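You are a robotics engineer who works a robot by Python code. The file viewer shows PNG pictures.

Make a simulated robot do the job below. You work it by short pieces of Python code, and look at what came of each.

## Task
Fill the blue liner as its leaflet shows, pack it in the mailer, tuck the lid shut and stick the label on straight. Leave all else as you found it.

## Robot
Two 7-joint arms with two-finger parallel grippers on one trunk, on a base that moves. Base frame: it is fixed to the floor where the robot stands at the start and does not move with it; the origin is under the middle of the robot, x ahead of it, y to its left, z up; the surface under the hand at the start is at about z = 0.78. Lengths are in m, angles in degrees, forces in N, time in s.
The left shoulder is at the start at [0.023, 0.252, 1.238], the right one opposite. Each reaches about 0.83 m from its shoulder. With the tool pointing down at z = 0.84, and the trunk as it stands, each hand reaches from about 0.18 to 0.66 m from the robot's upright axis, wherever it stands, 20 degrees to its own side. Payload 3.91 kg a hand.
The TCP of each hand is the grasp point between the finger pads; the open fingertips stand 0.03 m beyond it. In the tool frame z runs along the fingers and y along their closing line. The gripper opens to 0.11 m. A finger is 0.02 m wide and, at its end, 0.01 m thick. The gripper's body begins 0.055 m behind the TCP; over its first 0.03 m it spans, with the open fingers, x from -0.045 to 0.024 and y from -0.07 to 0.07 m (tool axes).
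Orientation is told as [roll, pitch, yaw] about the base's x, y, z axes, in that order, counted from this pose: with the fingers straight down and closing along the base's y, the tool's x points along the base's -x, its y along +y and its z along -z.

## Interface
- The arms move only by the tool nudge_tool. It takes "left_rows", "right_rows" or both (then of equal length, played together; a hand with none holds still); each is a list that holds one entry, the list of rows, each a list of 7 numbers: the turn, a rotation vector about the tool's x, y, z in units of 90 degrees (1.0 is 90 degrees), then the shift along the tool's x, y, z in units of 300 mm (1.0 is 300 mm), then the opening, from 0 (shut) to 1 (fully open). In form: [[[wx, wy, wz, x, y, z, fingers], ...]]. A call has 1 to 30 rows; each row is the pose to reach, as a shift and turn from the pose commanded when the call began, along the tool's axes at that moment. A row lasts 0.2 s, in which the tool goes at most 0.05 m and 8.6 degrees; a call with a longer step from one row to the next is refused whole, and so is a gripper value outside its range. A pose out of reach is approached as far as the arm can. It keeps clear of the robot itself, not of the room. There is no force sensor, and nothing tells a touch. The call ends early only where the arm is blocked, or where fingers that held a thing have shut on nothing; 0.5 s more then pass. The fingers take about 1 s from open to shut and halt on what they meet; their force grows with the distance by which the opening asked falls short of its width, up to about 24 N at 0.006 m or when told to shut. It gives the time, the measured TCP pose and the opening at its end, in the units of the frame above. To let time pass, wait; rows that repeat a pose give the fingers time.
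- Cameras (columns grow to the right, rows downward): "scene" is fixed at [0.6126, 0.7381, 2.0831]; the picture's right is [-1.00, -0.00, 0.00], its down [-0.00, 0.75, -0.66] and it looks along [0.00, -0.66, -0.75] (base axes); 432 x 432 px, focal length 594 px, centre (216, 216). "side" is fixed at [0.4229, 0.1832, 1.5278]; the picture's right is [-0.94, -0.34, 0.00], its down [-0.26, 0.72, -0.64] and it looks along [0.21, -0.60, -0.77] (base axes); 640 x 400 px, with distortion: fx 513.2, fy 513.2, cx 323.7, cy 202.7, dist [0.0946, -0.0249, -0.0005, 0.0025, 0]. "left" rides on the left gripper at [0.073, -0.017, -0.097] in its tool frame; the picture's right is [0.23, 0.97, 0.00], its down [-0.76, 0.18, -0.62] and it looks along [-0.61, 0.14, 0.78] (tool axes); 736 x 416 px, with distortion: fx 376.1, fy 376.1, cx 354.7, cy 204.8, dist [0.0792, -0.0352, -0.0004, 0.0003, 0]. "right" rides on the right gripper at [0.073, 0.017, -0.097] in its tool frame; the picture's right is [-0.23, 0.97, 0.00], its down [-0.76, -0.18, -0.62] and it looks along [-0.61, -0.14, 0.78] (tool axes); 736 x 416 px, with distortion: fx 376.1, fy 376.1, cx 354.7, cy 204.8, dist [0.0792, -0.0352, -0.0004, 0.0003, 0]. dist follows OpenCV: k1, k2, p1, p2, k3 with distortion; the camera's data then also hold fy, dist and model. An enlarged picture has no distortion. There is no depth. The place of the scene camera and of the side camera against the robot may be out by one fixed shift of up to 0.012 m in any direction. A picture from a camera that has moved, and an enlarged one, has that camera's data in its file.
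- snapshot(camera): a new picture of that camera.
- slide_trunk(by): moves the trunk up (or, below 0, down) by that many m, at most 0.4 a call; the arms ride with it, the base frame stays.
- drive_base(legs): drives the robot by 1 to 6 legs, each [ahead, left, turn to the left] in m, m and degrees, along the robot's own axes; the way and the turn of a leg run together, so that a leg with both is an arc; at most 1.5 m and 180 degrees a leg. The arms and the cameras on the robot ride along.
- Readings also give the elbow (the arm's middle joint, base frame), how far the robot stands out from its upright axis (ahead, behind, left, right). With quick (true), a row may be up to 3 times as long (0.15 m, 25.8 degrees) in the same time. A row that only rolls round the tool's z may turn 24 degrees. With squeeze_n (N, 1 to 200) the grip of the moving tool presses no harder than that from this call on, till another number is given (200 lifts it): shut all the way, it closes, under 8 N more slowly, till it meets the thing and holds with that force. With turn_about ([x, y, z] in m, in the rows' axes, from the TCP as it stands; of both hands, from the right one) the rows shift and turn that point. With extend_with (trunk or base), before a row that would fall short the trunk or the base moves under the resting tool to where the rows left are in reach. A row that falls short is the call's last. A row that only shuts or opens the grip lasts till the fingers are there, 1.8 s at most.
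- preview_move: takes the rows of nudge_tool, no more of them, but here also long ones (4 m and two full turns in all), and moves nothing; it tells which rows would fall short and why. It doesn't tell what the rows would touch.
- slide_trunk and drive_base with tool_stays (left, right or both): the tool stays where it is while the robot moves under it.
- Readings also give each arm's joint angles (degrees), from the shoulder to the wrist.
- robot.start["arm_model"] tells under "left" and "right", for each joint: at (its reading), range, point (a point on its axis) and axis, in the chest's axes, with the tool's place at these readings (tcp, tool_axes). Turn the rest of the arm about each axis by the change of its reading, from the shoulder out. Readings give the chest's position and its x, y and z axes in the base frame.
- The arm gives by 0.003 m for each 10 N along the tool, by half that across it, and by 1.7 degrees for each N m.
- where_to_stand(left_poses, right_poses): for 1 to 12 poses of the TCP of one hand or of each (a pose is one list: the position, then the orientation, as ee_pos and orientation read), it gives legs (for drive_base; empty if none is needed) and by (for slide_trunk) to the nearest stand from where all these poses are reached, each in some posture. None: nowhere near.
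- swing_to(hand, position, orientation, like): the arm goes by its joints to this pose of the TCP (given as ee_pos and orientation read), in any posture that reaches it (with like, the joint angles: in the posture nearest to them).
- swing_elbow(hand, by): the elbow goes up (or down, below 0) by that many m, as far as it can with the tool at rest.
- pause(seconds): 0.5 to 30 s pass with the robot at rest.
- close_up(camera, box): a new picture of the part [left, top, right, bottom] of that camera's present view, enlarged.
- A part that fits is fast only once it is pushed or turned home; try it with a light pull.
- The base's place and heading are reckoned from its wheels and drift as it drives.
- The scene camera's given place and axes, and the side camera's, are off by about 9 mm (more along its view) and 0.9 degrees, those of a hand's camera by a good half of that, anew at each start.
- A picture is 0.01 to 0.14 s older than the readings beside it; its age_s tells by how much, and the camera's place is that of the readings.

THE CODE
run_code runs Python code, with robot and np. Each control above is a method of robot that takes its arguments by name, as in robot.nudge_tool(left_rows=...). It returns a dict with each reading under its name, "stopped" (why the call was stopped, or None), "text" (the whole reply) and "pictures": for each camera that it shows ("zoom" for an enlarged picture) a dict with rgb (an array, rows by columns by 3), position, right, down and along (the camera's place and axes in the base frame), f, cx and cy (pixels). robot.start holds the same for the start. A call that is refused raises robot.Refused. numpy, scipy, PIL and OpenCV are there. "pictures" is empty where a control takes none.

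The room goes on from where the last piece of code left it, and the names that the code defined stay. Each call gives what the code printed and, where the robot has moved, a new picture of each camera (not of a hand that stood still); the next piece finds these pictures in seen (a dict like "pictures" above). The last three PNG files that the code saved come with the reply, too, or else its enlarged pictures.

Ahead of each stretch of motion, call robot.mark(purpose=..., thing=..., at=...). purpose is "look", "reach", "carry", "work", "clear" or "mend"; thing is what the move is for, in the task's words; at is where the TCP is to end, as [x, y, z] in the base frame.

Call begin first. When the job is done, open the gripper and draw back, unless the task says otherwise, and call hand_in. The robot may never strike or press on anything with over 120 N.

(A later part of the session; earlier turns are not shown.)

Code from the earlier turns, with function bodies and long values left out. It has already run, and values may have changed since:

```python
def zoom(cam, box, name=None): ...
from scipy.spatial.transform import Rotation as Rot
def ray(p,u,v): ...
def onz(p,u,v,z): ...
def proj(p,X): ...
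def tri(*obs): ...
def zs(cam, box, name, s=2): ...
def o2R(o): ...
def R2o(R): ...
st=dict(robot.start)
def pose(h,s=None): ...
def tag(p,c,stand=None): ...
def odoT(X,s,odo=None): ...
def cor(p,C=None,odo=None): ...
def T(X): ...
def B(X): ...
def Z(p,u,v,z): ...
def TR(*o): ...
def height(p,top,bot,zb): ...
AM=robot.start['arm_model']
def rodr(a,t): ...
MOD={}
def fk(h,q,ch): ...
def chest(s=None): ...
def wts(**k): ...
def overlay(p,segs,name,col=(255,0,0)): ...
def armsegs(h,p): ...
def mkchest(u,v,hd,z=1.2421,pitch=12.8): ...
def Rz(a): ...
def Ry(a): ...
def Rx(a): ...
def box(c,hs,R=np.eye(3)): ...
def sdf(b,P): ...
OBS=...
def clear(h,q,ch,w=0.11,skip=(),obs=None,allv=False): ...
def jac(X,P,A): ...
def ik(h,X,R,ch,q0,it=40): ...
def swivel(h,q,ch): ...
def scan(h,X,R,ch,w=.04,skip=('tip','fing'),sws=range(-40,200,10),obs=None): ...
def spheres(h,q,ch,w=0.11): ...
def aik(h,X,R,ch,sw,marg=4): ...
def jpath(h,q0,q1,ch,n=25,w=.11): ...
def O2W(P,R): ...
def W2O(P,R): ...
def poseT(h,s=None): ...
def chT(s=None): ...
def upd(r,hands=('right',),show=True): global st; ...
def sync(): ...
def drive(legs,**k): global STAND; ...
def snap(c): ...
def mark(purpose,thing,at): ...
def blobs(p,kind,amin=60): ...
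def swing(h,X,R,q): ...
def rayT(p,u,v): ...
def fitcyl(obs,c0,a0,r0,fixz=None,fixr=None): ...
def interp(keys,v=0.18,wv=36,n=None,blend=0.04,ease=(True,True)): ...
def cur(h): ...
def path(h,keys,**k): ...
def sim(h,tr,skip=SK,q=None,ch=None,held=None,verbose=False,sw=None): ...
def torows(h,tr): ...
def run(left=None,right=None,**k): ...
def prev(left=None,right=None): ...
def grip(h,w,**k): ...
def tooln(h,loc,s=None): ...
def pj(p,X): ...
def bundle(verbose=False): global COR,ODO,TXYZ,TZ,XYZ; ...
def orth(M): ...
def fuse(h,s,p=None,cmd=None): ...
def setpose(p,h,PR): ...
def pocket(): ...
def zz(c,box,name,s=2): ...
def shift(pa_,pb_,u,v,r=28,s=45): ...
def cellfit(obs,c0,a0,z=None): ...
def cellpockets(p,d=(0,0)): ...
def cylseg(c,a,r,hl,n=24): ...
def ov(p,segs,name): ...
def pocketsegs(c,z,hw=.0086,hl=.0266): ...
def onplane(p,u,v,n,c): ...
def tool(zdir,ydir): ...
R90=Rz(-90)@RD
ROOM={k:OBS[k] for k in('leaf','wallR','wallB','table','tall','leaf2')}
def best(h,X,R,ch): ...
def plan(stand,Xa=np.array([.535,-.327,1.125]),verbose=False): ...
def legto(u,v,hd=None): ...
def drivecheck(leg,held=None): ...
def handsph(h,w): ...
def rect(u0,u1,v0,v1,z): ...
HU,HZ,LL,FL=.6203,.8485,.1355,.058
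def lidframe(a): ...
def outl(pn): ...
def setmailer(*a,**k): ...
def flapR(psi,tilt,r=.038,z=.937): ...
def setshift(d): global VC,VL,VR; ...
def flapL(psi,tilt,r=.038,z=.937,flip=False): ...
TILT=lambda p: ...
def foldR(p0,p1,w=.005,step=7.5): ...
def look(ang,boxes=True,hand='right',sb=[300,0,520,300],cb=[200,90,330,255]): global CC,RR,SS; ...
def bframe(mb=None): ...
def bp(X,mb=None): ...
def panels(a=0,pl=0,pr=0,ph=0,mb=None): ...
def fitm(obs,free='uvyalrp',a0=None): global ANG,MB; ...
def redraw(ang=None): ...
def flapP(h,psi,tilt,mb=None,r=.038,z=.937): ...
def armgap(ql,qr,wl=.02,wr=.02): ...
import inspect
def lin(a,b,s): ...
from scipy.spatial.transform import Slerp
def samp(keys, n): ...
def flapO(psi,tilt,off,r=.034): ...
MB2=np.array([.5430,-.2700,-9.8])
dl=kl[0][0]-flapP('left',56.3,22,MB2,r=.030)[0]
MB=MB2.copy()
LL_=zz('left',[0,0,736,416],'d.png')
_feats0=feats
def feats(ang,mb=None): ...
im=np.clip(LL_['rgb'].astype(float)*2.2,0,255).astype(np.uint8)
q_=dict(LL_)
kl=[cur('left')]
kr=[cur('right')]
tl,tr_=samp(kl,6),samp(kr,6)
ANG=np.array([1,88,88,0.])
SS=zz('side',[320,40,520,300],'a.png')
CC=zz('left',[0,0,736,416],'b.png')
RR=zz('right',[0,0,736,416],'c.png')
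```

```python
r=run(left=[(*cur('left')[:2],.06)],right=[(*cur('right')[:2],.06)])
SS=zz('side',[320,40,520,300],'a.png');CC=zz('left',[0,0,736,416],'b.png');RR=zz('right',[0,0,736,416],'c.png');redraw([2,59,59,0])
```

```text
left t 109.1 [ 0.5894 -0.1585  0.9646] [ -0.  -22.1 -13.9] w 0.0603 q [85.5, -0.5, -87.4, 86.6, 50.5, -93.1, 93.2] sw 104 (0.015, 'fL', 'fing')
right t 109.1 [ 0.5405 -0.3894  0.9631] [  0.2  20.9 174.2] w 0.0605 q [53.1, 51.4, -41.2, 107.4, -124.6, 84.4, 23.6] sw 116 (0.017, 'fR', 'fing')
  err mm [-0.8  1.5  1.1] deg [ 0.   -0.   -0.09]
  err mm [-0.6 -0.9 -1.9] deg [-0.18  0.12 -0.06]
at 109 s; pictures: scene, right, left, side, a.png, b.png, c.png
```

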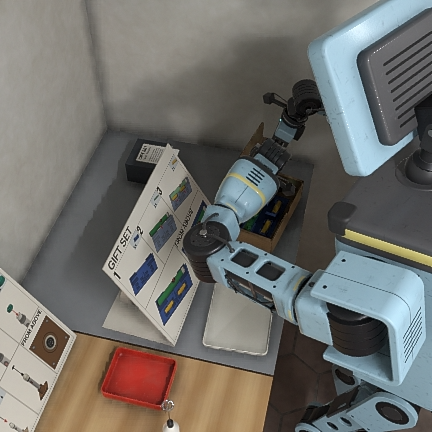

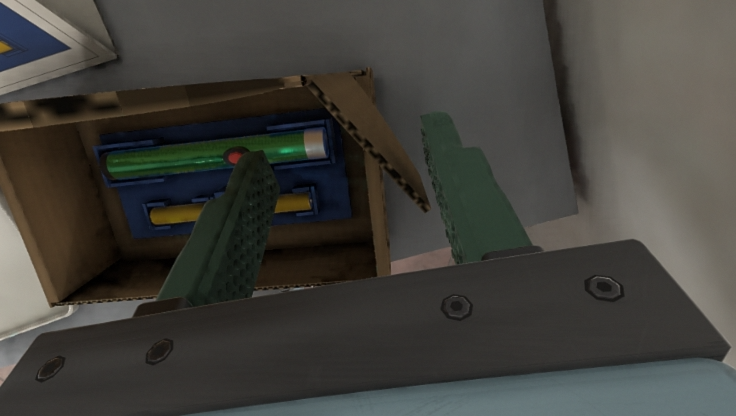

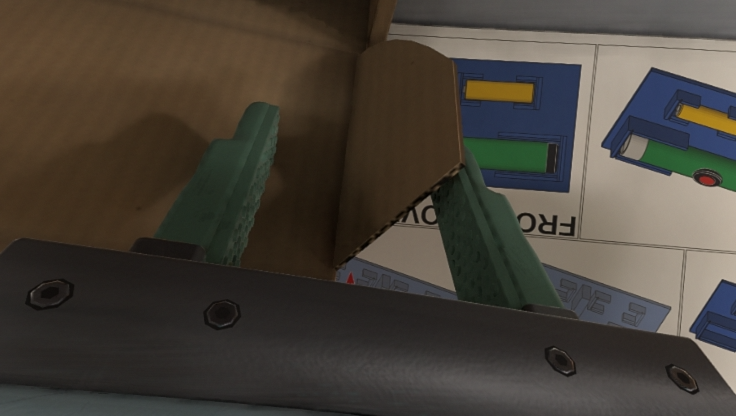

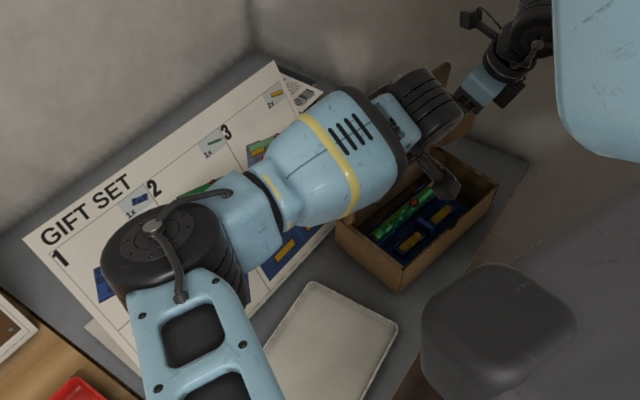

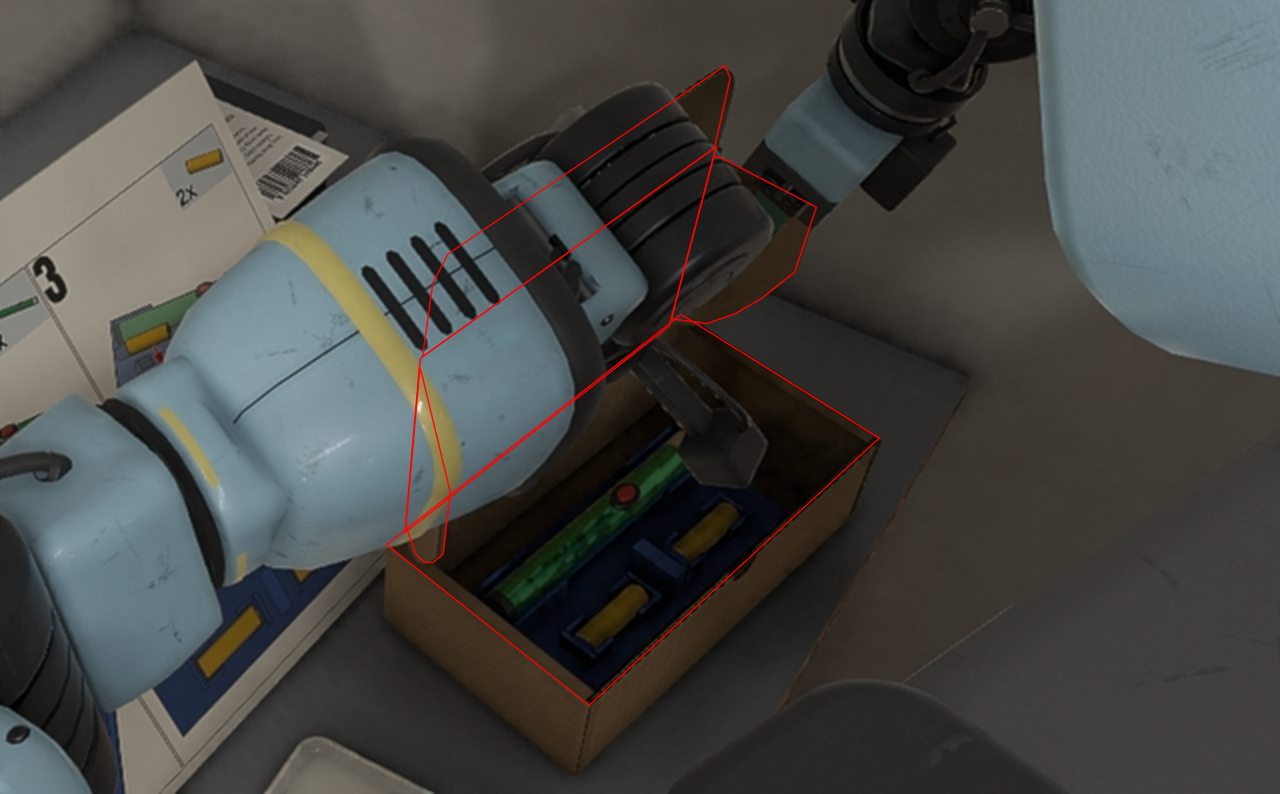

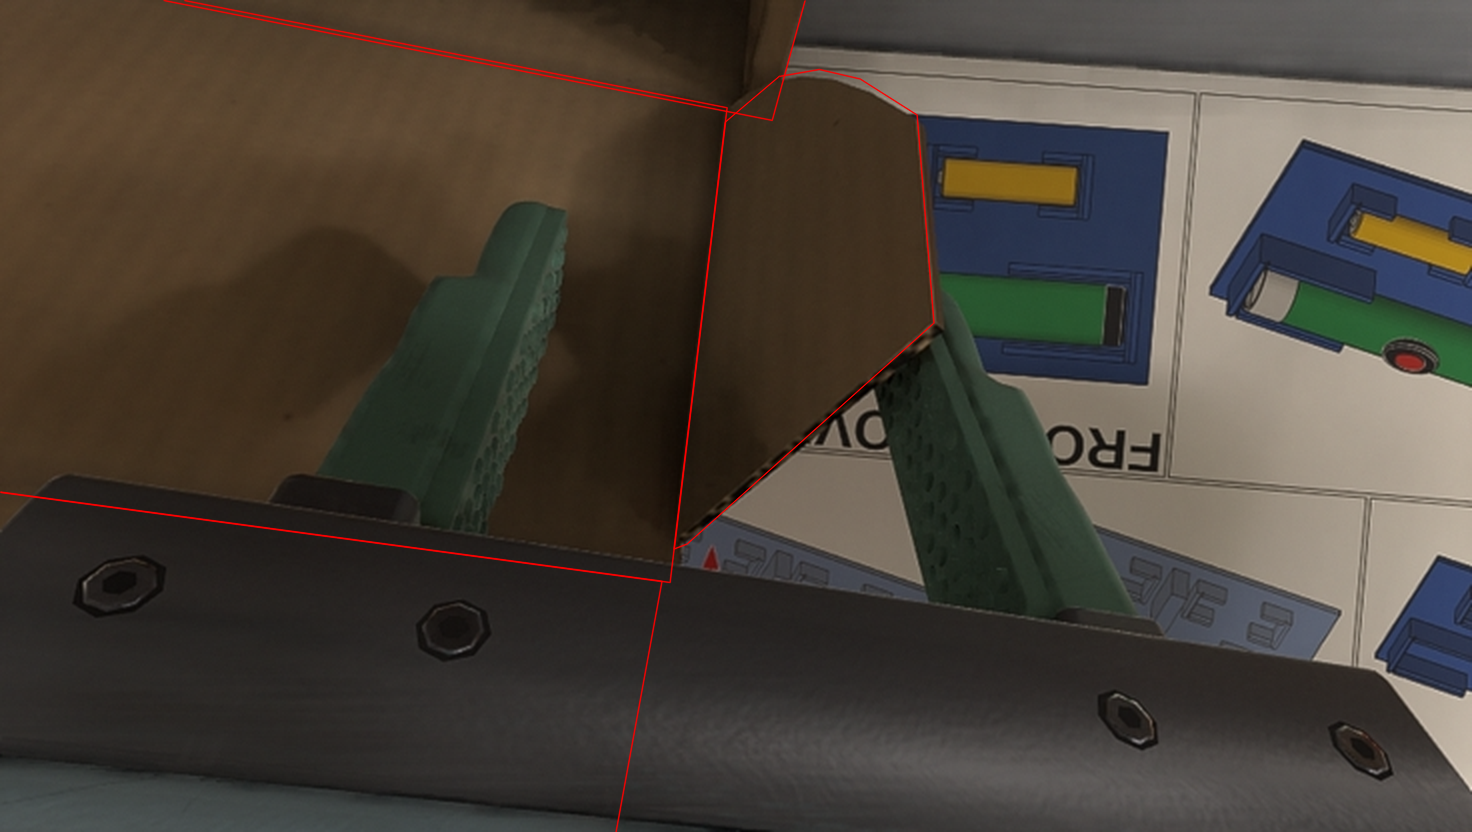

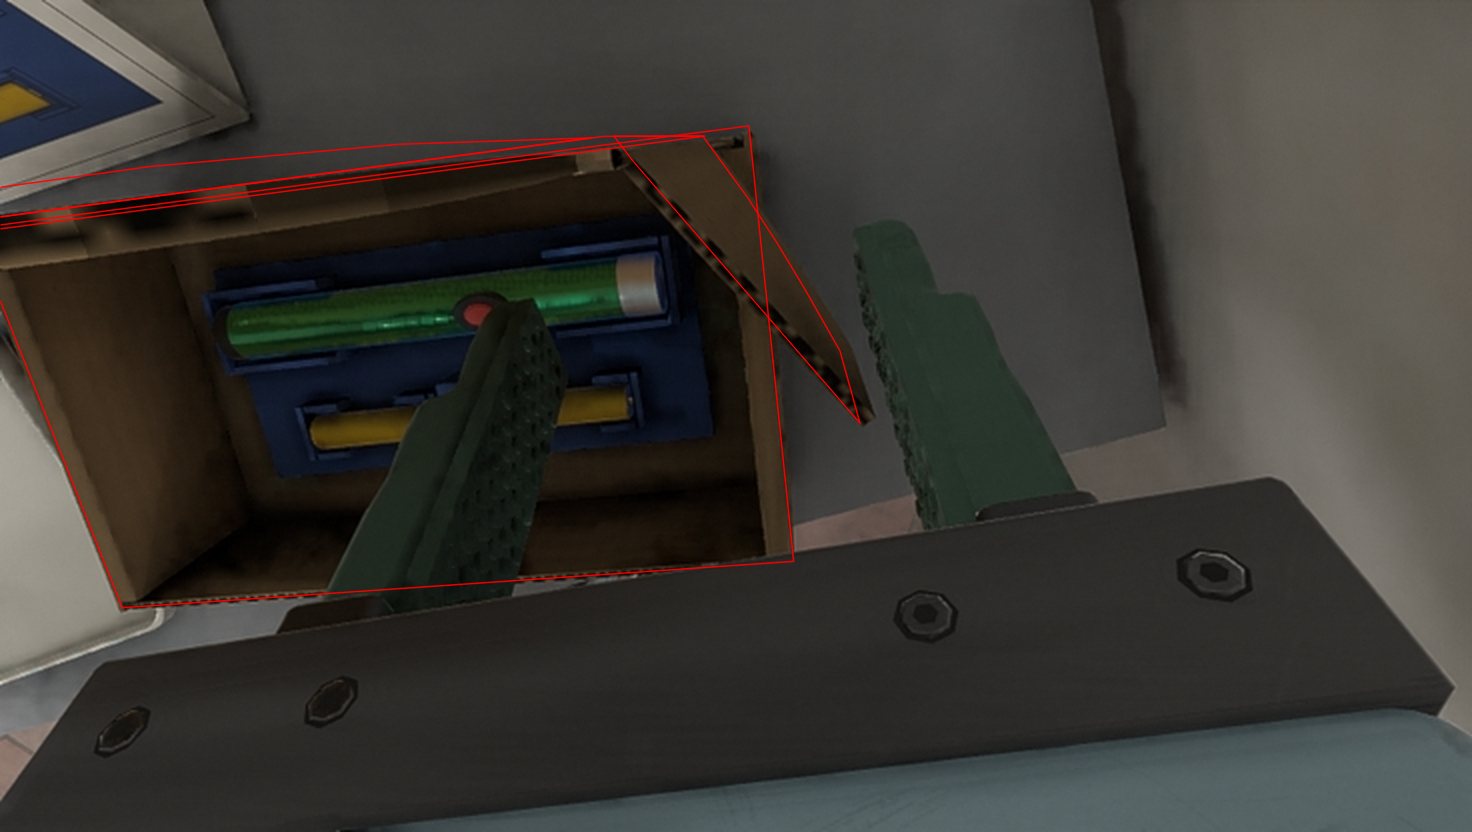

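```python
ANG=np.array([2.5,59,59,0.]);setmailer(*ANG)
for h in AM: print(h,[j['range'] for j in robot.start['arm_model'][h]['joints']] if 'joints' in robot.start['arm_model'][h] else robot.start['arm_model'][h].keys())
print(OBS.keys())
```

```text
left dict_keys(['at', 'range', 'point', 'axis', 'slides', 'tcp', 'tool_axes'])
right dict_keys(['at', 'range', 'point', 'axis', 'slides', 'tcp', 'tool_axes'])
dict_keys(['leaf', 'wallR', 'wallB', 'table', 'tall', 'leaf2', 'mailer', 'disp', 'redtray', 'tuck', 'fL', 'fR', 'lid'])
at 109 s; pictures: none, as the robot has not moved
```

```python
print(MOD['right']['lo'],MOD['right']['hi'])
def lidrot(P,R,da,mb=None,rot=1.):
    O=bp([.069,0,HZ],mb);Rb=bframe(mb)[1];Q=Rb@Ry(-da)@Rb.T
    tip=P+.03*R[:,2];R2=Rb@Ry(-da*rot)@Rb.T@R
    return O+Q@(tip-O)-.03*R2[:,2],R2
ch=chT()
print('right rigid')
qr=np.array(st['right_joint angles'],float)
P0,R0=flapP('right',91,6,MB,r=.029,z=HZ+.097)
for a in(2.5,10,20,30,40,50,56,62):
    P,R=lidrot(P0,R0,a);qr,e=ik('right',P,R,ch,qr);setmailer(a,90,90,0)
    print(a,P,np.round(qr),round(e,4),round(swivel('right',qr,ch)),clear('right',qr,ch,.003,('fR',),allv=True)[:3],np.round(fk('right',qr,ch)[2][5],3))
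print('right outside push')
Rb=bframe()[1]
for psi in(0,180):
  for tl in(10,18):
    for a,pit in((2.5,0),(30,10),(62,20)):
        R=Rb@Ry(-pit)@Rx(tl)@Rz(psi)@R90;setmailer(a,90,90,0)
        tip=bp([.069,0,HZ])+Rb@Ry(-a)@[-.028,-.115-.0095,.1];P=tip-.03*R[:,2]
        o=scan('right',P,R,ch,.0,('fR',),sws=[120]);print(psi,tl,a,o)
setmailer(*ANG)
```

```text
[ -66.  -23. -147.    2. -164. -115. -172.] [170. 147. 147. 144. 164. 115. 172.]
right rigid
2.5 [ 0.5499 -0.3858  0.9738] [  61.   44.  -44.   98. -121.   99.   28.] 0 120 [(0.012, 'tuck', 'body'), (0.018, 'lid', 'tip'), (0.031, 'wallR', 'elb')] [ 0.522 -0.38   1.162]
10 [ 0.5341 -0.3826  0.9678] [  55.   49.  -42.  107. -124.   92.   31.] 0 118 [(0.012, 'tuck', 'body'), (0.018, 'lid', 'tip'), (0.022, 'wallR', 'elb')] [ 0.483 -0.372  1.15 ]
20 [ 0.5146 -0.3787  0.9567] [  46.   56.  -39.  117. -131.   80.   35.] 0 113 [(0.012, 'tuck', 'body'), (0.015, 'wallR', 'elb'), (0.018, 'lid', 'tip')] [ 0.433 -0.362  1.127]
30 [ 0.4973 -0.3753  0.9423] [  35.   61.  -37.  123. -141.   66.   41.] 0 108 [(0.012, 'tuck', 'body'), (0.013, 'wallR', 'elb'), (0.018, 'lid', 'tip')] [ 0.388 -0.353  1.096]
40 [ 0.4827 -0.3723  0.925 ] [  23.   64.  -35.  126. -157.   53.   50.] 0 102 [(0.012, 'tuck', 'body'), (0.017, 'wallR', 'elb'), (0.018, 'lid', 'tip')] [ 0.349 -0.345  1.057]
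50 [ 0.4712 -0.37    0.9054] [  -0.   45.  -10.  125. -164.   45.   31.] 0.0104 122 [(0.012, 'tuck', 'body'), (0.019, 'lid', 'tip'), (0.033, 'mailer', 'tip')] [ 0.317 -0.339  1.012]
56 [ 0.466  -0.369   0.8928] [  -6.   34.   -3.  123. -164.   37.   18.] 0.0002 133 [(0.012, 'tuck', 'body'), (0.018, 'lid', 'tip'), (0.023, 'mailer', 'tip')] [ 0.302 -0.336  0.982]
62 [ 0.4622 -0.3682  0.8797] [  -9.   30.   -1.  120. -164.   26.   12.] 0 136 [(0.012, 'mailer', 'tip'), (0.012, 'tuck', 'body'), (0.018, 'lid', 'tip')] [ 0.29  -0.333  0.951]
right outside push
0 10 2.5 [(120, (0.005, 'tuck', 'body'), [[66, 44, -45, 85, 72, -101, 110], [66, 44, -45, 85, -108, 101, -70]])]
0 10 30 [(120, (0.004, 'tuck', 'body'), [[48, 51, -32, 103, 66, -92, 111], [48, 51, -32, 103, -114, 92, -69]])]
0 10 62 [(120, (0.005, 'lid', 'fing'), [[27, 51, -20, 112, 57, -79, 108], [27, 51, -20, 112, -123, 79, -72]])]
0 18 2.5 [(120, (0.008, 'wallR', 'fore'), [[65, 45, -43, 82, 79, -98, 106], [65, 45, -43, 82, -101, 98, -74]])]
0 18 30 [(120, (0.012, 'lid', 'fing'), [[46, 51, -30, 99, 74, -89, 106], [46, 51, -30, 99, -106, 89, -74]])]
0 18 62 [(120, (0.01, 'lid', 'fing'), [[25, 52, -17, 107, 67, -76, 100], [25, 52, -17, 107, -113, 76, -80]])]
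180 10 2.5 [(120, (0.005, 'tuck', 'body'), [[66, 44, -45, 85, 72, -101, -70], [66, 44, -45, 85, -108, 101, 110]])]
180 10 30 [(120, (0.003, 'tuck', 'body'), [[48, 51, -32, 103, 66, -92, -69], [48, 51, -32, 103, -114, 92, 111]])]
180 10 62 [(120, (0.005, 'lid', 'fing'), [[27, 51, -20, 112, 57, -79, -72], [27, 51, -20, 112, -123, 79, 108]])]
180 18 2.5 [(120, (0.003, 'wallR', 'cam'), [[65, 45, -43, 82, 79, -98, -74], [65, 45, -43, 82, -101, 98, 106]])]
180 18 30 [(120, (0.008, 'tuck', 'body'), [[46, 51, -30, 99, 74, -89, -74], [46, 51, -30, 99, -106, 89, 106]])]
180 18 62 [(120, (0.01, 'lid', 'fing'), [[25, 52, -17, 107, 67, -76, -80], [25, 52, -17, 107, -113, 76, 100]])]
at 109 s; pictures: none, as the robot has not moved
```

```python
for a in(2.5,20,40,50,56,62):
    P,R=lidrot(P0,R0,a);setmailer(a,90,90,0);print('a',a)
    for sw,c,qs in scan('right',P,R,ch,.003,('fR','tip','fing','body'),sws=range(110,180,15)): print('  ',sw,c,[q for q in qs if q[5]>0] or qs,np.round(fk('right',np.array(qs[0],float),ch)[2][3],3))
setmailer(50,90,90,0)
Rbs=Rb@Rz(-90)@R90
for pit in(0,10,15):
    R=Rb@Ry(-pit)@Rz(-90)@R90;P=bp([.0702+.0105+.004*pit/15,-.0,.830])-.03*R[:,2];print('back',pit,P)
    for sw,c,qs in scan('right',P,R,ch,.07,(('mailer','tip'),('mailer','fing'),('lid','fing'),('lid','tip')),sws=range(110,180,15)): print('  ',sw,c,[q for q in qs if q[5]>0] or qs)
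setmailer(*ANG)
tr=[(P0,R0,.03)]+[(*lidrot(P0,R0,a),0.03) for a in np.linspace(2.5,62,14)]
prev(right=tr)
```

```text
a 2.5
   110 (0.016, 'wallR', 'elb') [[70, 49, -57, 98, -115, 92, 32]] [ 0.227 -0.458  1.123]
   125 (0.022, 'tuck', 'carr') [[58, 42, -38, 98, -125, 102, 26]] [ 0.229 -0.431  1.072]
a 20
   110 (0.009, 'wallR', 'elb') [[49, 58, -44, 117, -130, 78, 37]] [ 0.142 -0.464  1.094]
   125 (0.022, 'tuck', 'carr') [[37, 48, -26, 117, -136, 87, 28]] [ 0.143 -0.429  1.037]
   140 (0.022, 'tuck', 'carr') [[32, 36, -14, 117, -143, 96, 18]] [ 0.159 -0.383  0.99 ]
   155 (0.022, 'tuck', 'carr') [[30, 24, -4, 117, -152, 103, 7]] [ 0.181 -0.331  0.956]
a 40
   110 (0.022, 'tuck', 'carr') [[16, 59, -25, 126, -155, 56, 42]] [ 0.052 -0.436  1.058]
   125 (0.022, 'tuck', 'carr') [[10, 46, -12, 126, -153, 62, 27]] [ 0.05  -0.388  1.001]
   140 (0.022, 'tuck', 'carr') [[8, 34, -3, 126, -154, 68, 14]] [ 0.058 -0.337  0.96 ]
   155 (0.022, 'tuck', 'carr') [[8, 21, 5, 126, -155, 74, 1]] [ 0.078 -0.277  0.927]
   170 (0.022, 'tuck', 'carr') [[10, 8, 12, 126, -158, 80, -12]] [ 0.113 -0.217  0.908]
a 50
   110 (0.022, 'tuck', 'carr') [[4, 56, -20, 125, 9, -43, -133]] [ 0.018 -0.413  1.042]
   125 (0.022, 'tuck', 'carr') [[-1, 43, -8, 125, 17, -46, -152]] [ 0.009 -0.36   0.992]
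   140 (0.022, 'tuck', 'carr') [[-2, 30, 0, 125, -158, 50, 10]] [ 0.017 -0.301  0.952]
   155 (0.022, 'tuck', 'carr') [[-1, 18, 7, 125, -154, 56, -5]] [ 0.037 -0.245  0.925]
   170 (0.022, 'tuck', 'carr') [[1, 5, 15, 125, -153, 62, -20]] [ 0.069 -0.183  0.908]
a 56
   110 (0.022, 'tuck', 'carr') [[-1, 53, -19, 123, -3, -34, -126]] [ 0.003 -0.396  1.029]
   125 (0.022, 'tuck', 'carr') [[-5, 41, -8, 123, 10, -35, -150]] [-0.006 -0.345  0.987]
   140 (0.022, 'tuck', 'carr') [[-6, 28, 1, 123, -159, 39, 8]] [ 0.    -0.284  0.951]
   155 (0.022, 'tuck', 'carr') [[-5, 15, 8, 123, -151, 45, -11]] [ 0.022 -0.221  0.924]
   170 (0.022, 'tuck', 'carr') [[-2, 3, 16, 123, -147, 52, -26]] [ 0.057 -0.166  0.91 ]
a 62
   110 (0.022, 'tuck', 'carr') [[-4, 51, -19, 120, -20, -27, -115]] [-0.007 -0.385  1.022]
   125 (0.022, 'tuck', 'carr') [[-8, 38, -8, 120, 1, -25, -145]] [-0.016 -0.326  0.98 ]
   140 (0.022, 'tuck', 'carr') [[-9, 26, 1, 120, -159, 27, 4]] [-0.012 -0.268  0.949]
   155 (0.022, 'tuck', 'carr') [[-8, 14, 9, 120, -145, 34, -19]] [ 0.008 -0.21   0.927]
   170 (0.022, 'tuck', 'carr') [[-5, 1, 17, 120, -139, 42, -36]] [ 0.045 -0.149  0.913]
back 0 [ 0.6205 -0.2848  0.86  ]
   110 (0.039, 'lid', 'body') [[72, 26, -71, 74, -118, 86, 33]]
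   125 (0.016, 'tuck', 'fore') [[63, 22, -55, 74, -130, 94, 28]]
   140 (-0.003, 'tuck', 'fore') [[56, 16, -41, 74, -142, 100, 22]]
   155 (-0.016, 'tuck', 'fore') [[51, 9, -27, 74, -156, 105, 13]]
back 10 [ 0.618  -0.2843  0.8595]
   110 (0.023, 'lid', 'body') [[68, 31, -70, 84, -125, 79, 39]]
   125 (0.002, 'tuck', 'fore') [[58, 26, -54, 84, -135, 87, 32]]
   140 (-0.015, 'tuck', 'fore') [[51, 20, -39, 84, -146, 94, 24]]
   155 (-0.028, 'tuck', 'fore') [[45, 12, -26, 84, -158, 99, 15]]
back 15 [ 0.6168 -0.284   0.859 ]
   110 (0.014, 'tuck', 'fore') [[66, 33, -70, 88, -130, 76, 41]]
   125 (-0.004, 'tuck', 'fore') [[56, 28, -53, 88, -139, 84, 34]]
   140 (-0.02, 'tuck', 'fore') [[48, 21, -39, 88, -149, 90, 25]]
   155 (-0.03, 'tuck', 'fore') [[42, 13, -26, 88, -160, 95, 15]]
every row is in reach
at 109 s; pictures: scene, side
```

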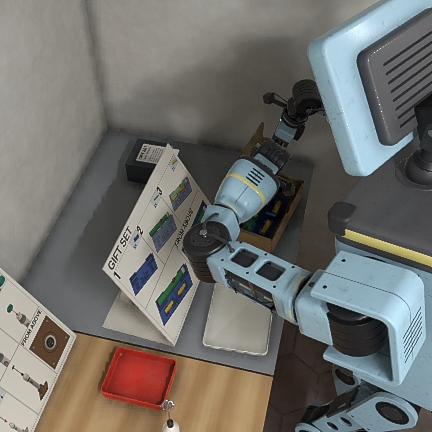

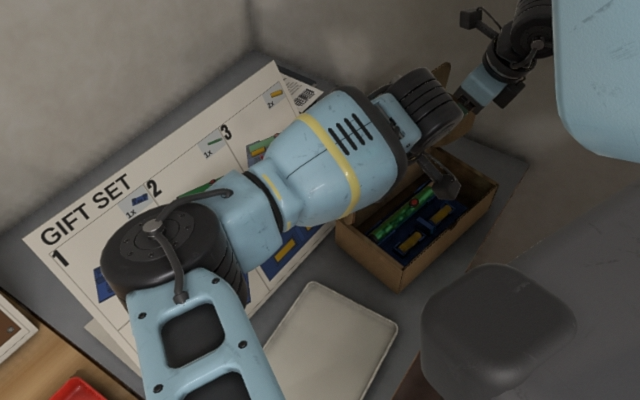

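```python
def pdist(pts,pn):
    O,R,f=pn;L=(pts-O)@R;q=L[:,1:];d=np.full(len(q),9.);ins=np.ones(len(q),bool);sg=np.sign(sum(f[i,0]*f[(i+1)%len(f),1]-f[i,1]*f[(i+1)%len(f),0] for i in range(len(f))))
    for i in range(len(f)):
        a,b=f[i],f[(i+1)%len(f)];t=np.clip((q-a)@(b-a)/((b-a)@(b-a)),0,1);d=np.minimum(d,np.linalg.norm(q-a-t[:,None]*(b-a),axis=1))
        ins&=sg*((b-a)[0]*(q-a)[:,1]-(b-a)[1]*(q-a)[:,0])>=0
    return np.hypot(np.where(ins,0,d),np.maximum(np.abs(L[:,0])-.0015,0))
def hclear(h,P,R,w,ang,mb=None,n=3):
    hs=handsph(h,w);pts=np.array([P+R@p for _,p,_ in hs]);rad=np.array([r for *_,r in hs]);o=[]
    for k,pn in panels(*ang,mb=mb).items():
        d=pdist(pts,pn)-rad;i=d.argmin();o.append((round(float(d[i]),4),k,hs[i][0]+'+-'[int(hs[i][1][1]<0)]))
    m=MB if mb is None else mb
    d=sdf(box([m[0],m[1],.81425],[.0702,.1265,.03425],Rz(m[2])),pts)-rad;i=d.argmin();o.append((round(float(d[i]),4),'box',hs[i][0]+'+-'[int(hs[i][1][1]<0)]))
    return sorted(o)[:n]
def onflap(h,a,psi,r,z,R,loc,gap=0.):
    sg=1 if h=='left' else -1;O,Rf,_=panels(a,psi,psi,0)['fL' if h=='left' else 'fR']
    return O+Rf@[.0015+.0055+gap,sg*r,z]-R@np.array(loc)
Rb=bframe()[1]
WL=.042;RLd=Rb@Rx(-45)@Rz(-42)@R90;locL=[-.005,-WL/2-.005,.025]
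WR=.06;locR=[.005,WR/2+.005,.025]
RRo=lambda tl:Rb@Rx(tl)@Rz(5)@R90
print('tool y',RLd[:,1],RRo(13)[:,1],RRo(13)[:,2])
ql=np.array([90,16,-87,81,83,-66,-60.]);qr=np.array([66,44,-45,85,-108,101,-70.])
for a,psi,gap in((2.5,59,.006),(2.5,78,0),(2.5,96,0),(10,96,0),(20,96,0),(30,96,0),(40,96,0),(50,96,0),(57,96,0)):
    Pl=onflap('left',a,psi,.029,.098,RLd,locL,gap);Rr=RRo(np.interp(psi,[59,96],[4,13]));Pr=onflap('right',a,psi,.030,.098,Rr,locR,gap)
    ql,el=ik('left',Pl,RLd,ch,ql);qr,er=ik('right',Pr,Rr,ch,qr);an=(a,psi,psi,0)
    print(a,psi,'L',np.round(ql),hclear('left',Pl,RLd,WL,an),clear('left',ql,ch,WL,obs=ROOM),clear('left',ql,ch,WL,obs={'leaf':OBS['leaf']}))
    print('      R',np.round(qr),hclear('right',Pr,Rr,WR,an),clear('right',qr,ch,WR,obs=ROOM),round(swivel('right',qr,ch)),armgap(ql,qr))
    O,Rl,_=panels(*an)['lid'];print('      rear tip in lid frame',[np.round(Rl.T@(Pl+RLd@[x,WL/2+.005,.025]-O),4).tolist() for x in(-.005,.005)])
```

```text
tool y [ 0.6355 -0.6101  0.4731] [ 0.9934 -0.1127  0.0196] [ 0.0443  0.2206 -0.9744]
2.5 59 L [ 80.  24. -81.  90.  84. -47. -63.] [(0.0065, 'fL', 'tip-'), (0.0151, 'lid', 'tip+'), (0.0184, 'tuck', 'fing+')] (0.048, 'leaf', 'cam') (0.048, 'leaf', 'cam')
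      R [  64.   48.  -47.   92. -111.  101.  -73.] [(0.0065, 'fR', 'tip+'), (0.0161, 'tuck', 'body+'), (0.0249, 'lid', 'fing+')] (0.018, 'wallR', 'elb') 116 (np.float64(0.205), 'tip', 'cam')
      rear tip in lid frame [[0.0215, 0.115, 0.1209], [0.028, 0.1202, 0.1154]]
2.5 78 L [ 80.  22. -81.  91.  82. -46. -60.] [(0.0005, 'fL', 'tip-'), (0.0061, 'lid', 'fing+'), (0.0068, 'tuck', 'fing+')] (0.057, 'leaf', 'cam') (0.057, 'leaf', 'cam')
      R [  62.   49.  -44.   94. -107.   99.  -73.] [(0.0005, 'fR', 'tip+'), (0.0124, 'tuck', 'body+'), (0.022, 'lid', 'fing+')] (0.017, 'wallR', 'elb') 116 (np.float64(0.196), 'tip', 'cam')
      rear tip in lid frame [[0.0128, 0.1018, 0.1209], [0.0192, 0.107, 0.1154]]
2.5 96 L [ 80.  21. -82.  90.  81. -46. -59.] [(0.0005, 'fL', 'tip-'), (0.0034, 'lid', 'fing+'), (0.0038, 'tuck', 'fing+')] (0.061, 'leaf', 'cam') (0.061, 'leaf', 'cam')
      R [  60.   50.  -43.   93. -103.   98.  -73.] [(0.0005, 'fR', 'tip+'), (0.0117, 'tuck', 'body+'), (0.0209, 'lid', 'fing+')] (0.017, 'wallR', 'elb') 117 (np.float64(0.192), 'tip', 'cam')
      rear tip in lid frame [[0.0101, 0.0928, 0.1209], [0.0166, 0.0981, 0.1154]]
10 96 L [ 79.  21. -82.  92.  79. -46. -57.] [(0.0005, 'fL', 'tip-'), (0.0063, 'lid', 'tip+'), (0.0097, 'tuck', 'fing+')] (0.061, 'tall', 'up') (0.068, 'leaf', 'cam')
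      R [  58.   51.  -42.   96. -103.   97.  -73.] [(0.0005, 'fR', 'tip+'), (0.007, 'tuck', 'body+'), (0.0171, 'lid', 'fing+')] (0.015, 'wallR', 'elb') 116 (np.float64(0.192), 'tip', 'cam')
      rear tip in lid frame [[0.0128, 0.0928, 0.1155], [0.0184, 0.0981, 0.1092]]
20 96 L [ 78.  22. -83.  95.  75. -45. -53.] [(0.0005, 'fL', 'tip-'), (0.0087, 'lid', 'tip+'), (0.0169, 'tuck', 'fing+')] (0.057, 'tall', 'up') (0.077, 'leaf', 'cam')
      R [  55.   54.  -42.   99. -103.   95.  -72.] [(0.0005, 'fR', 'tip+'), (0.0084, 'tuck', 'body+'), (0.0116, 'lid', 'fing+')] (0.012, 'wallR', 'elb') 114 (np.float64(0.192), 'tip', 'cam')
      rear tip in lid frame [[0.0152, 0.0928, 0.1079], [0.0196, 0.0981, 0.1007]]
30 96 L [ 77.  22. -85.  97.  72. -44. -51.] [(0.0005, 'fL', 'tip-'), (0.0097, 'lid', 'tip+'), (0.025, 'tuck', 'fing+')] (0.053, 'tall', 'up') (0.082, 'leaf', 'cam')
      R [  53.   55.  -42.  101. -103.   93.  -72.] [(0.0005, 'fR', 'tip+'), (0.0078, 'lid', 'fing+'), (0.0093, 'tuck', 'fing+')] (0.01, 'wallR', 'elb') 112 (np.float64(0.192), 'tip', 'cam')
      rear tip in lid frame [[0.0162, 0.0928, 0.1], [0.0194, 0.0981, 0.0921]]
40 96 L [ 75.  22. -85.  97.  69. -43. -49.] [(0.0005, 'fL', 'tip-'), (0.0093, 'lid', 'tip+'), (0.0313, 'tuck', 'fing-')] (0.049, 'tall', 'up') (0.084, 'leaf', 'cam')
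      R [  50.   57.  -42.  103. -103.   91.  -72.] [(0.0005, 'fR', 'tip+'), (0.0063, 'lid', 'fing+'), (0.0093, 'tuck', 'fing+')] (0.01, 'wallR', 'elb') 110 (np.float64(0.192), 'tip', 'cam')
      rear tip in lid frame [[0.0158, 0.0928, 0.092], [0.0176, 0.0981, 0.0837]]
50 96 L [ 74.  22. -86.  97.  67. -41. -48.] [(0.0005, 'fL', 'tip-'), (0.0076, 'lid', 'tip+'), (0.0301, 'box', 'tip-')] (0.045, 'tall', 'up') (0.084, 'leaf', 'cam')
      R [  48.   57.  -42.  103. -104.   89.  -72.] [(0.0005, 'fR', 'tip+'), (0.0046, 'lid', 'fing+'), (0.0122, 'tuck', 'fing+')] (0.011, 'wallR', 'elb') 109 (np.float64(0.192), 'tip', 'cam')
      rear tip in lid frame [[0.0141, 0.0928, 0.0842], [0.0144, 0.0981, 0.0757]]
57 96 L [ 73.  22. -87.  97.  66. -40. -48.] [(0.0005, 'fL', 'tip-'), (0.0048, 'lid', 'tip+'), (0.0183, 'box', 'tip-')] (0.044, 'tall', 'up') (0.081, 'leaf', 'cam')
      R [  46.   58.  -42.  103. -105.   87.  -72.] [(0.0005, 'fR', 'tip+'), (0.0039, 'lid', 'fing+'), (0.0155, 'tuck', 'fing+')] (0.012, 'wallR', 'elb') 108 (np.float64(0.192), 'tip', 'cam')
      rear tip in lid frame [[0.0121, 0.0928, 0.079], [0.0113, 0.0981, 0.0705]]
at 109 s; pictures: none, as the robot has not moved
```

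```python
def slerp(Ra,Rb_,s): return Slerp([0,1],Rot.from_matrix([Ra,Rb_]))(s).as_matrix()
def chk(h,tr,ang=None,q=None,verbose=False,obs=None):
    q=np.array(st[h+'_joint angles'] if q is None else q,float);o=[];o2=[];qs=[];ch=chT()
    obs=obs or {k:OBS[k] for k in('leaf','leaf2','wallR','wallB','table','tall','disp')}
    for i,(P,R,w) in enumerate(tr):
        an=ANG if ang is None else (ang[i] if np.ndim(ang)==2 else ang)
        q,e=ik(h,P,R,ch,q);qs.append(q);o.append(hclear(h,P,R,w,an)[0]);o2.append(clear(h,q,ch,w,obs=obs))
        if verbose or e>1e-3: print(i,np.round(P,3),np.round(q),round(swivel(h,q,ch)),o[-1],o2[-1],round(e,4))
    print(h,len(tr),'rows; hand',min(o),o.index(min(o)),'room',min(o2),o2.index(min(o2)),'q',np.round(q),'sw',round(swivel(h,q,ch)));return qs
ANG=np.array([2.5,59,59,0.])
Pl0,Rl0,_=cur('left');Pl1=onflap('left',2.5,59,.029,.098,RLd,locL,.006)
trL=path('left',[(Pl0+Rb@[-.022,.008,.022],slerp(Rl0,RLd,.12),.056),(Pl0+Rb@[-.02,.055,.034],slerp(Rl0,RLd,.4),.05),(Pl1+Rb@[0,.022,.012],slerp(Rl0,RLd,.8),WL),(Pl1,RLd,WL)],wv=40)
Pr0,Rr0,_=cur('right');Rr1=RRo(4);Pr1=onflap('right',2.5,59,.030,.098,Rr1,locR,.006)
t0=Pr0+Rr0@locR;t1=Pr1+Rr1@locR;print(t0,t1)
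ks=[]
for s in np.linspace(0,1,6)[1:]:
    R=slerp(Rr0,Rr1,s);ks.append((lin(t0,t1,s)-R@locR,R,WR))
trR=path('right',ks,n=len(trL))
qL=chk('left',trL,verbose=True);qR=chk('right',trR,verbose=True);print(min(armgap(a,b) for a,b in zip(qL,qR)))
```

```text
[ 0.5512 -0.4247  0.9435] [ 0.5586 -0.4153  0.9456]
0 [ 0.589 -0.159  0.965] [ 86.  -0. -88.  87.  50. -93.  93.] 103 (0.0056, 'fL', 'fing+') (0.115, 'leaf', 'tip') 0
1 [ 0.58  -0.154  0.975] [ 87.   2. -88.  93.  50. -92.  90.] 102 (0.0065, 'fL', 'fing+') (0.124, 'leaf', 'tip') 0
2 [ 0.572 -0.147  0.985] [ 88.   4. -90.  99.  49. -91.  86.] 100 (0.0091, 'fL', 'tip+') (0.134, 'leaf', 'tip') 0
3 [ 0.573 -0.137  0.988] [ 89.   7. -91. 103.  47. -88.  81.] 99 (0.0173, 'fL', 'tip+') (0.133, 'leaf', 'tip') 0
4 [ 0.575 -0.127  0.991] [ 90.  11. -92. 108.  46. -84.  76.] 97 (0.0263, 'fL', 'tip+') (0.126, 'tall', 'up') 0
5 [ 0.578 -0.116  0.994] [ 91.  15. -93. 111.  44. -80.  70.] 95 (0.0217, 'fL', 'tip-') (0.117, 'tall', 'up') 0
6 [ 0.581 -0.107  0.996] [ 92.  18. -95. 114.  43. -75.  64.] 94 (0.0197, 'fL', 'tip-') (0.108, 'tall', 'up') 0
7 [ 0.587 -0.104  0.996] [ 93.  21. -96. 115.  43. -70.  56.] 92 (0.0164, 'fL', 'tip-') (0.098, 'tall', 'elb') 0
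8 [ 0.596 -0.106  0.994] [ 93.  23. -97. 114.  43. -63.  48.] 91 (0.0104, 'fL', 'tip-') (0.091, 'tall', 'elb') 0
9 [ 0.606 -0.108  0.992] [ 94.  25. -99. 113.  45. -56.  39.] 89 (0.0065, 'fL', 'tip-') (0.087, 'tall', 'elb') 0
10 [ 0.616 -0.11   0.99 ] [  96.   26. -100.  110.   48.  -49.   29.] 87 (0.0057, 'fL', 'tip-') (0.086, 'tall', 'elb') 0
11 [ 0.625 -0.112  0.989] [  97.   27. -103.  108.   52.  -42.   18.] 84 (0.0077, 'fL', 'tip-') (0.089, 'tall', 'elb') 0
12 [ 0.635 -0.115  0.987] [ 100.   27. -106.  104.   59.  -34.    6.] 81 (0.0135, 'fL', 'tip-') (0.084, 'leaf', 'tip') 0
13 [ 0.642 -0.118  0.984] [ 102.   26. -110.  101.   69.  -28.   -9.] 76 (0.0169, 'fL', 'tip-') (0.08, 'leaf', 'tip') 0
14 [ 0.641 -0.124  0.98 ] [ 104.   24. -113.   98.   81.  -23.  -26.] 73 (0.0137, 'fL', 'tip-') (0.077, 'leaf', 'cam') 0
15 [ 0.64  -0.131  0.977] [ 103.   23. -113.   94.   96.  -23.  -47.] 73 (0.0099, 'fL', 'tip-') (0.062, 'leaf', 'cam') 0
16 [ 0.638 -0.137  0.974] [ 100.   23. -109.   91.  103.  -26.  -62.] 77 (0.007, 'fL', 'tip-') (0.05, 'leaf', 'cam') 0
17 [ 0.638 -0.138  0.973] [ 100.   23. -108.   90.  104.  -27.  -65.] 77 (0.0065, 'fL', 'tip-') (0.048, 'leaf', 'cam') 0
left 18 rows; hand (0.0056, 'fL', 'fing+') 0 room (0.048, 'leaf', 'cam') 17 q [ 100.   23. -108.   90.  104.  -27.  -65.] sw 77
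0 [ 0.541 -0.389  0.965] [  53.   51.  -41.  108. -124.   84.   23.] 116 (0.0059, 'fR', 'fing+') (0.019, 'wallR', 'elb') 0
1 [ 0.539 -0.389  0.965] [  54.   52.  -42.  107. -123.   84.   19.] 116 (0.0068, 'fR', 'fing+') (0.017, 'wallR', 'elb') 0
2 [ 0.537 -0.389  0.965] [  54.   52.  -42.  107. -121.   84.   13.] 115 (0.0079, 'fR', 'fing+') (0.015, 'wallR', 'elb') 0
3 [ 0.534 -0.39   0.965] [  55.   53.  -43.  106. -119.   84.    7.] 114 (0.0087, 'fR', 'fing+') (0.014, 'wallR', 'elb') 0
4 [ 0.532 -0.391  0.965] [  56.   53.  -43.  105. -117.   84.    0.] 114 (0.0098, 'fR', 'fing+') (0.012, 'wallR', 'elb') 0
5 [ 0.529 -0.393  0.965] [  57.   54.  -44.  104. -115.   85.   -6.] 113 (0.0104, 'fR', 'fing+') (0.011, 'wallR', 'elb') 0
6 [ 0.527 -0.394  0.965] [  57.   54.  -45.  103. -113.   86.  -12.] 113 (0.0102, 'fR', 'fing+') (0.01, 'wallR', 'elb') 0
7 [ 0.526 -0.396  0.965] [  58.   54.  -45.  102. -112.   87.  -19.] 113 (0.01, 'fR', 'fing+') (0.01, 'wallR', 'elb') 0
8 [ 0.524 -0.398  0.966] [  59.   54.  -46.  101. -111.   88.  -25.] 112 (0.0098, 'fR', 'fing+') (0.009, 'wallR', 'elb') 0
9 [ 0.523 -0.4    0.966] [  60.   54.  -47.  100. -110.   89.  -31.] 112 (0.0094, 'fR', 'fing+') (0.009, 'wallR', 'elb') 0
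10 [ 0.522 -0.403  0.966] [  61.   53.  -48.   99. -109.   90.  -37.] 112 (0.009, 'fR', 'tip+') (0.009, 'wallR', 'elb') 0
11 [ 0.522 -0.405  0.967] [  63.   53.  -49.   98. -108.   91.  -43.] 112 (0.0087, 'fR', 'tip+') (0.009, 'wallR', 'elb') 0
12 [ 0.521 -0.408  0.967] [  64.   53.  -49.   97. -108.   92.  -49.] 111 (0.0082, 'fR', 'tip+') (0.009, 'wallR', 'elb') 0
13 [ 0.521 -0.411  0.968] [  65.   52.  -50.   95. -107.   94.  -56.] 111 (0.0077, 'fR', 'tip+') (0.01, 'wallR', 'elb') 0
14 [ 0.522 -0.413  0.969] [  66.   52.  -51.   94. -107.   95.  -62.] 111 (0.0073, 'fR', 'tip+') (0.01, 'wallR', 'elb') 0
15 [ 0.522 -0.416  0.969] [  67.   51.  -52.   93. -107.   96.  -68.] 111 (0.0069, 'fR', 'tip+') (0.011, 'wallR', 'elb') 0
16 [ 0.523 -0.418  0.97 ] [  68.   51.  -53.   92. -107.   97.  -72.] 111 (0.0065, 'fR', 'tip+') (0.012, 'wallR', 'elb') 0
17 [ 0.523 -0.418  0.97 ] [  68.   51.  -53.   92. -107.   97.  -72.] 111 (0.0065, 'fR', 'tip+') (0.012, 'wallR', 'elb') 0
right 18 rows; hand (0.0059, 'fR', 'fing+') 0 room (0.009, 'wallR', 'elb') 8 q [  68.   51.  -53.   92. -107.   97.  -72.] sw 111
(np.float64(0.12), 'body', 'body')
at 109 s; pictures: none, as the robot has not moved
```

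```python
mark('reach','lid',Pr1)
upd(robot.swing_elbow(hand='right',by=-.06),('right',))
trL=path('left',[(Pl0+Rb@[-.022,.008,.022],slerp(Rl0,RLd,.12),.056),(Pl0+Rb@[-.02,.058,.036],slerp(Rl0,RLd,.4),.05),(Pl1+Rb@[0,.024,.014],slerp(Rl0,RLd,.8),WL),(Pl1,RLd,WL)],wv=40)
trR=path('right',ks,n=len(trL))
qL=chk('left',trL);qR=chk('right',trR);prev(left=trL,right=trR)
r=run(left=trL,right=trR)
def look2(ang=None,sb=[300,20,520,300]):
    global SS,CC,RR
    SS=zz('side',sb,'a.png');CC=zz('left',[0,0,736,416],'b.png');RR=zz('right',[0,0,736,416],'c.png');redraw(ang)
look2()
```

```text
right t 110.2 [ 0.5405 -0.3896  0.9628] [  0.1  20.9 174.2] w 0.0605 q [42.5, 39.4, -22.1, 107.2, -134.6, 96.0, 13.8] sw 134 (0.007, 'fR', 'fing')
left 18 rows; hand (0.0056, 'fL', 'fing+') 0 room (0.048, 'leaf', 'cam') 17 q [  99.   23. -108.   90.  104.  -27.  -65.] sw 78
right 18 rows; hand (0.0059, 'fR', 'fing+') 0 room (0.027, 'wallR', 'elb') 15 q [  60.   46.  -39.   92. -115.  105.  -75.] sw 122
every row is in reach
left t 114.2 [ 0.6388 -0.1377  0.9734] [  33.8  -31.8 -153.3] w 0.041 q [98.9, 22.8, -107.1, 90.5, 102.5, -27.9, -64.3] sw 79 (0.006, 'fL', 'tip')
right t 114.2 [ 0.522  -0.4179  0.9689] [  0.3   3.9 -96.3] w 0.0605 q [61.7, 46.8, -42.3, 91.6, -113.4, 102.9, -74.7] sw 119 (0.008, 'fR', 'tip')
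  err mm [0.6 0.2 0.4] deg [-0.05  0.08 -0.08]
  err mm [-1.   0.2 -1.1] deg [-0.08  0.06  0.05]
at 114 s; pictures: scene, right, left, side, a.png, b.png, c.png
```

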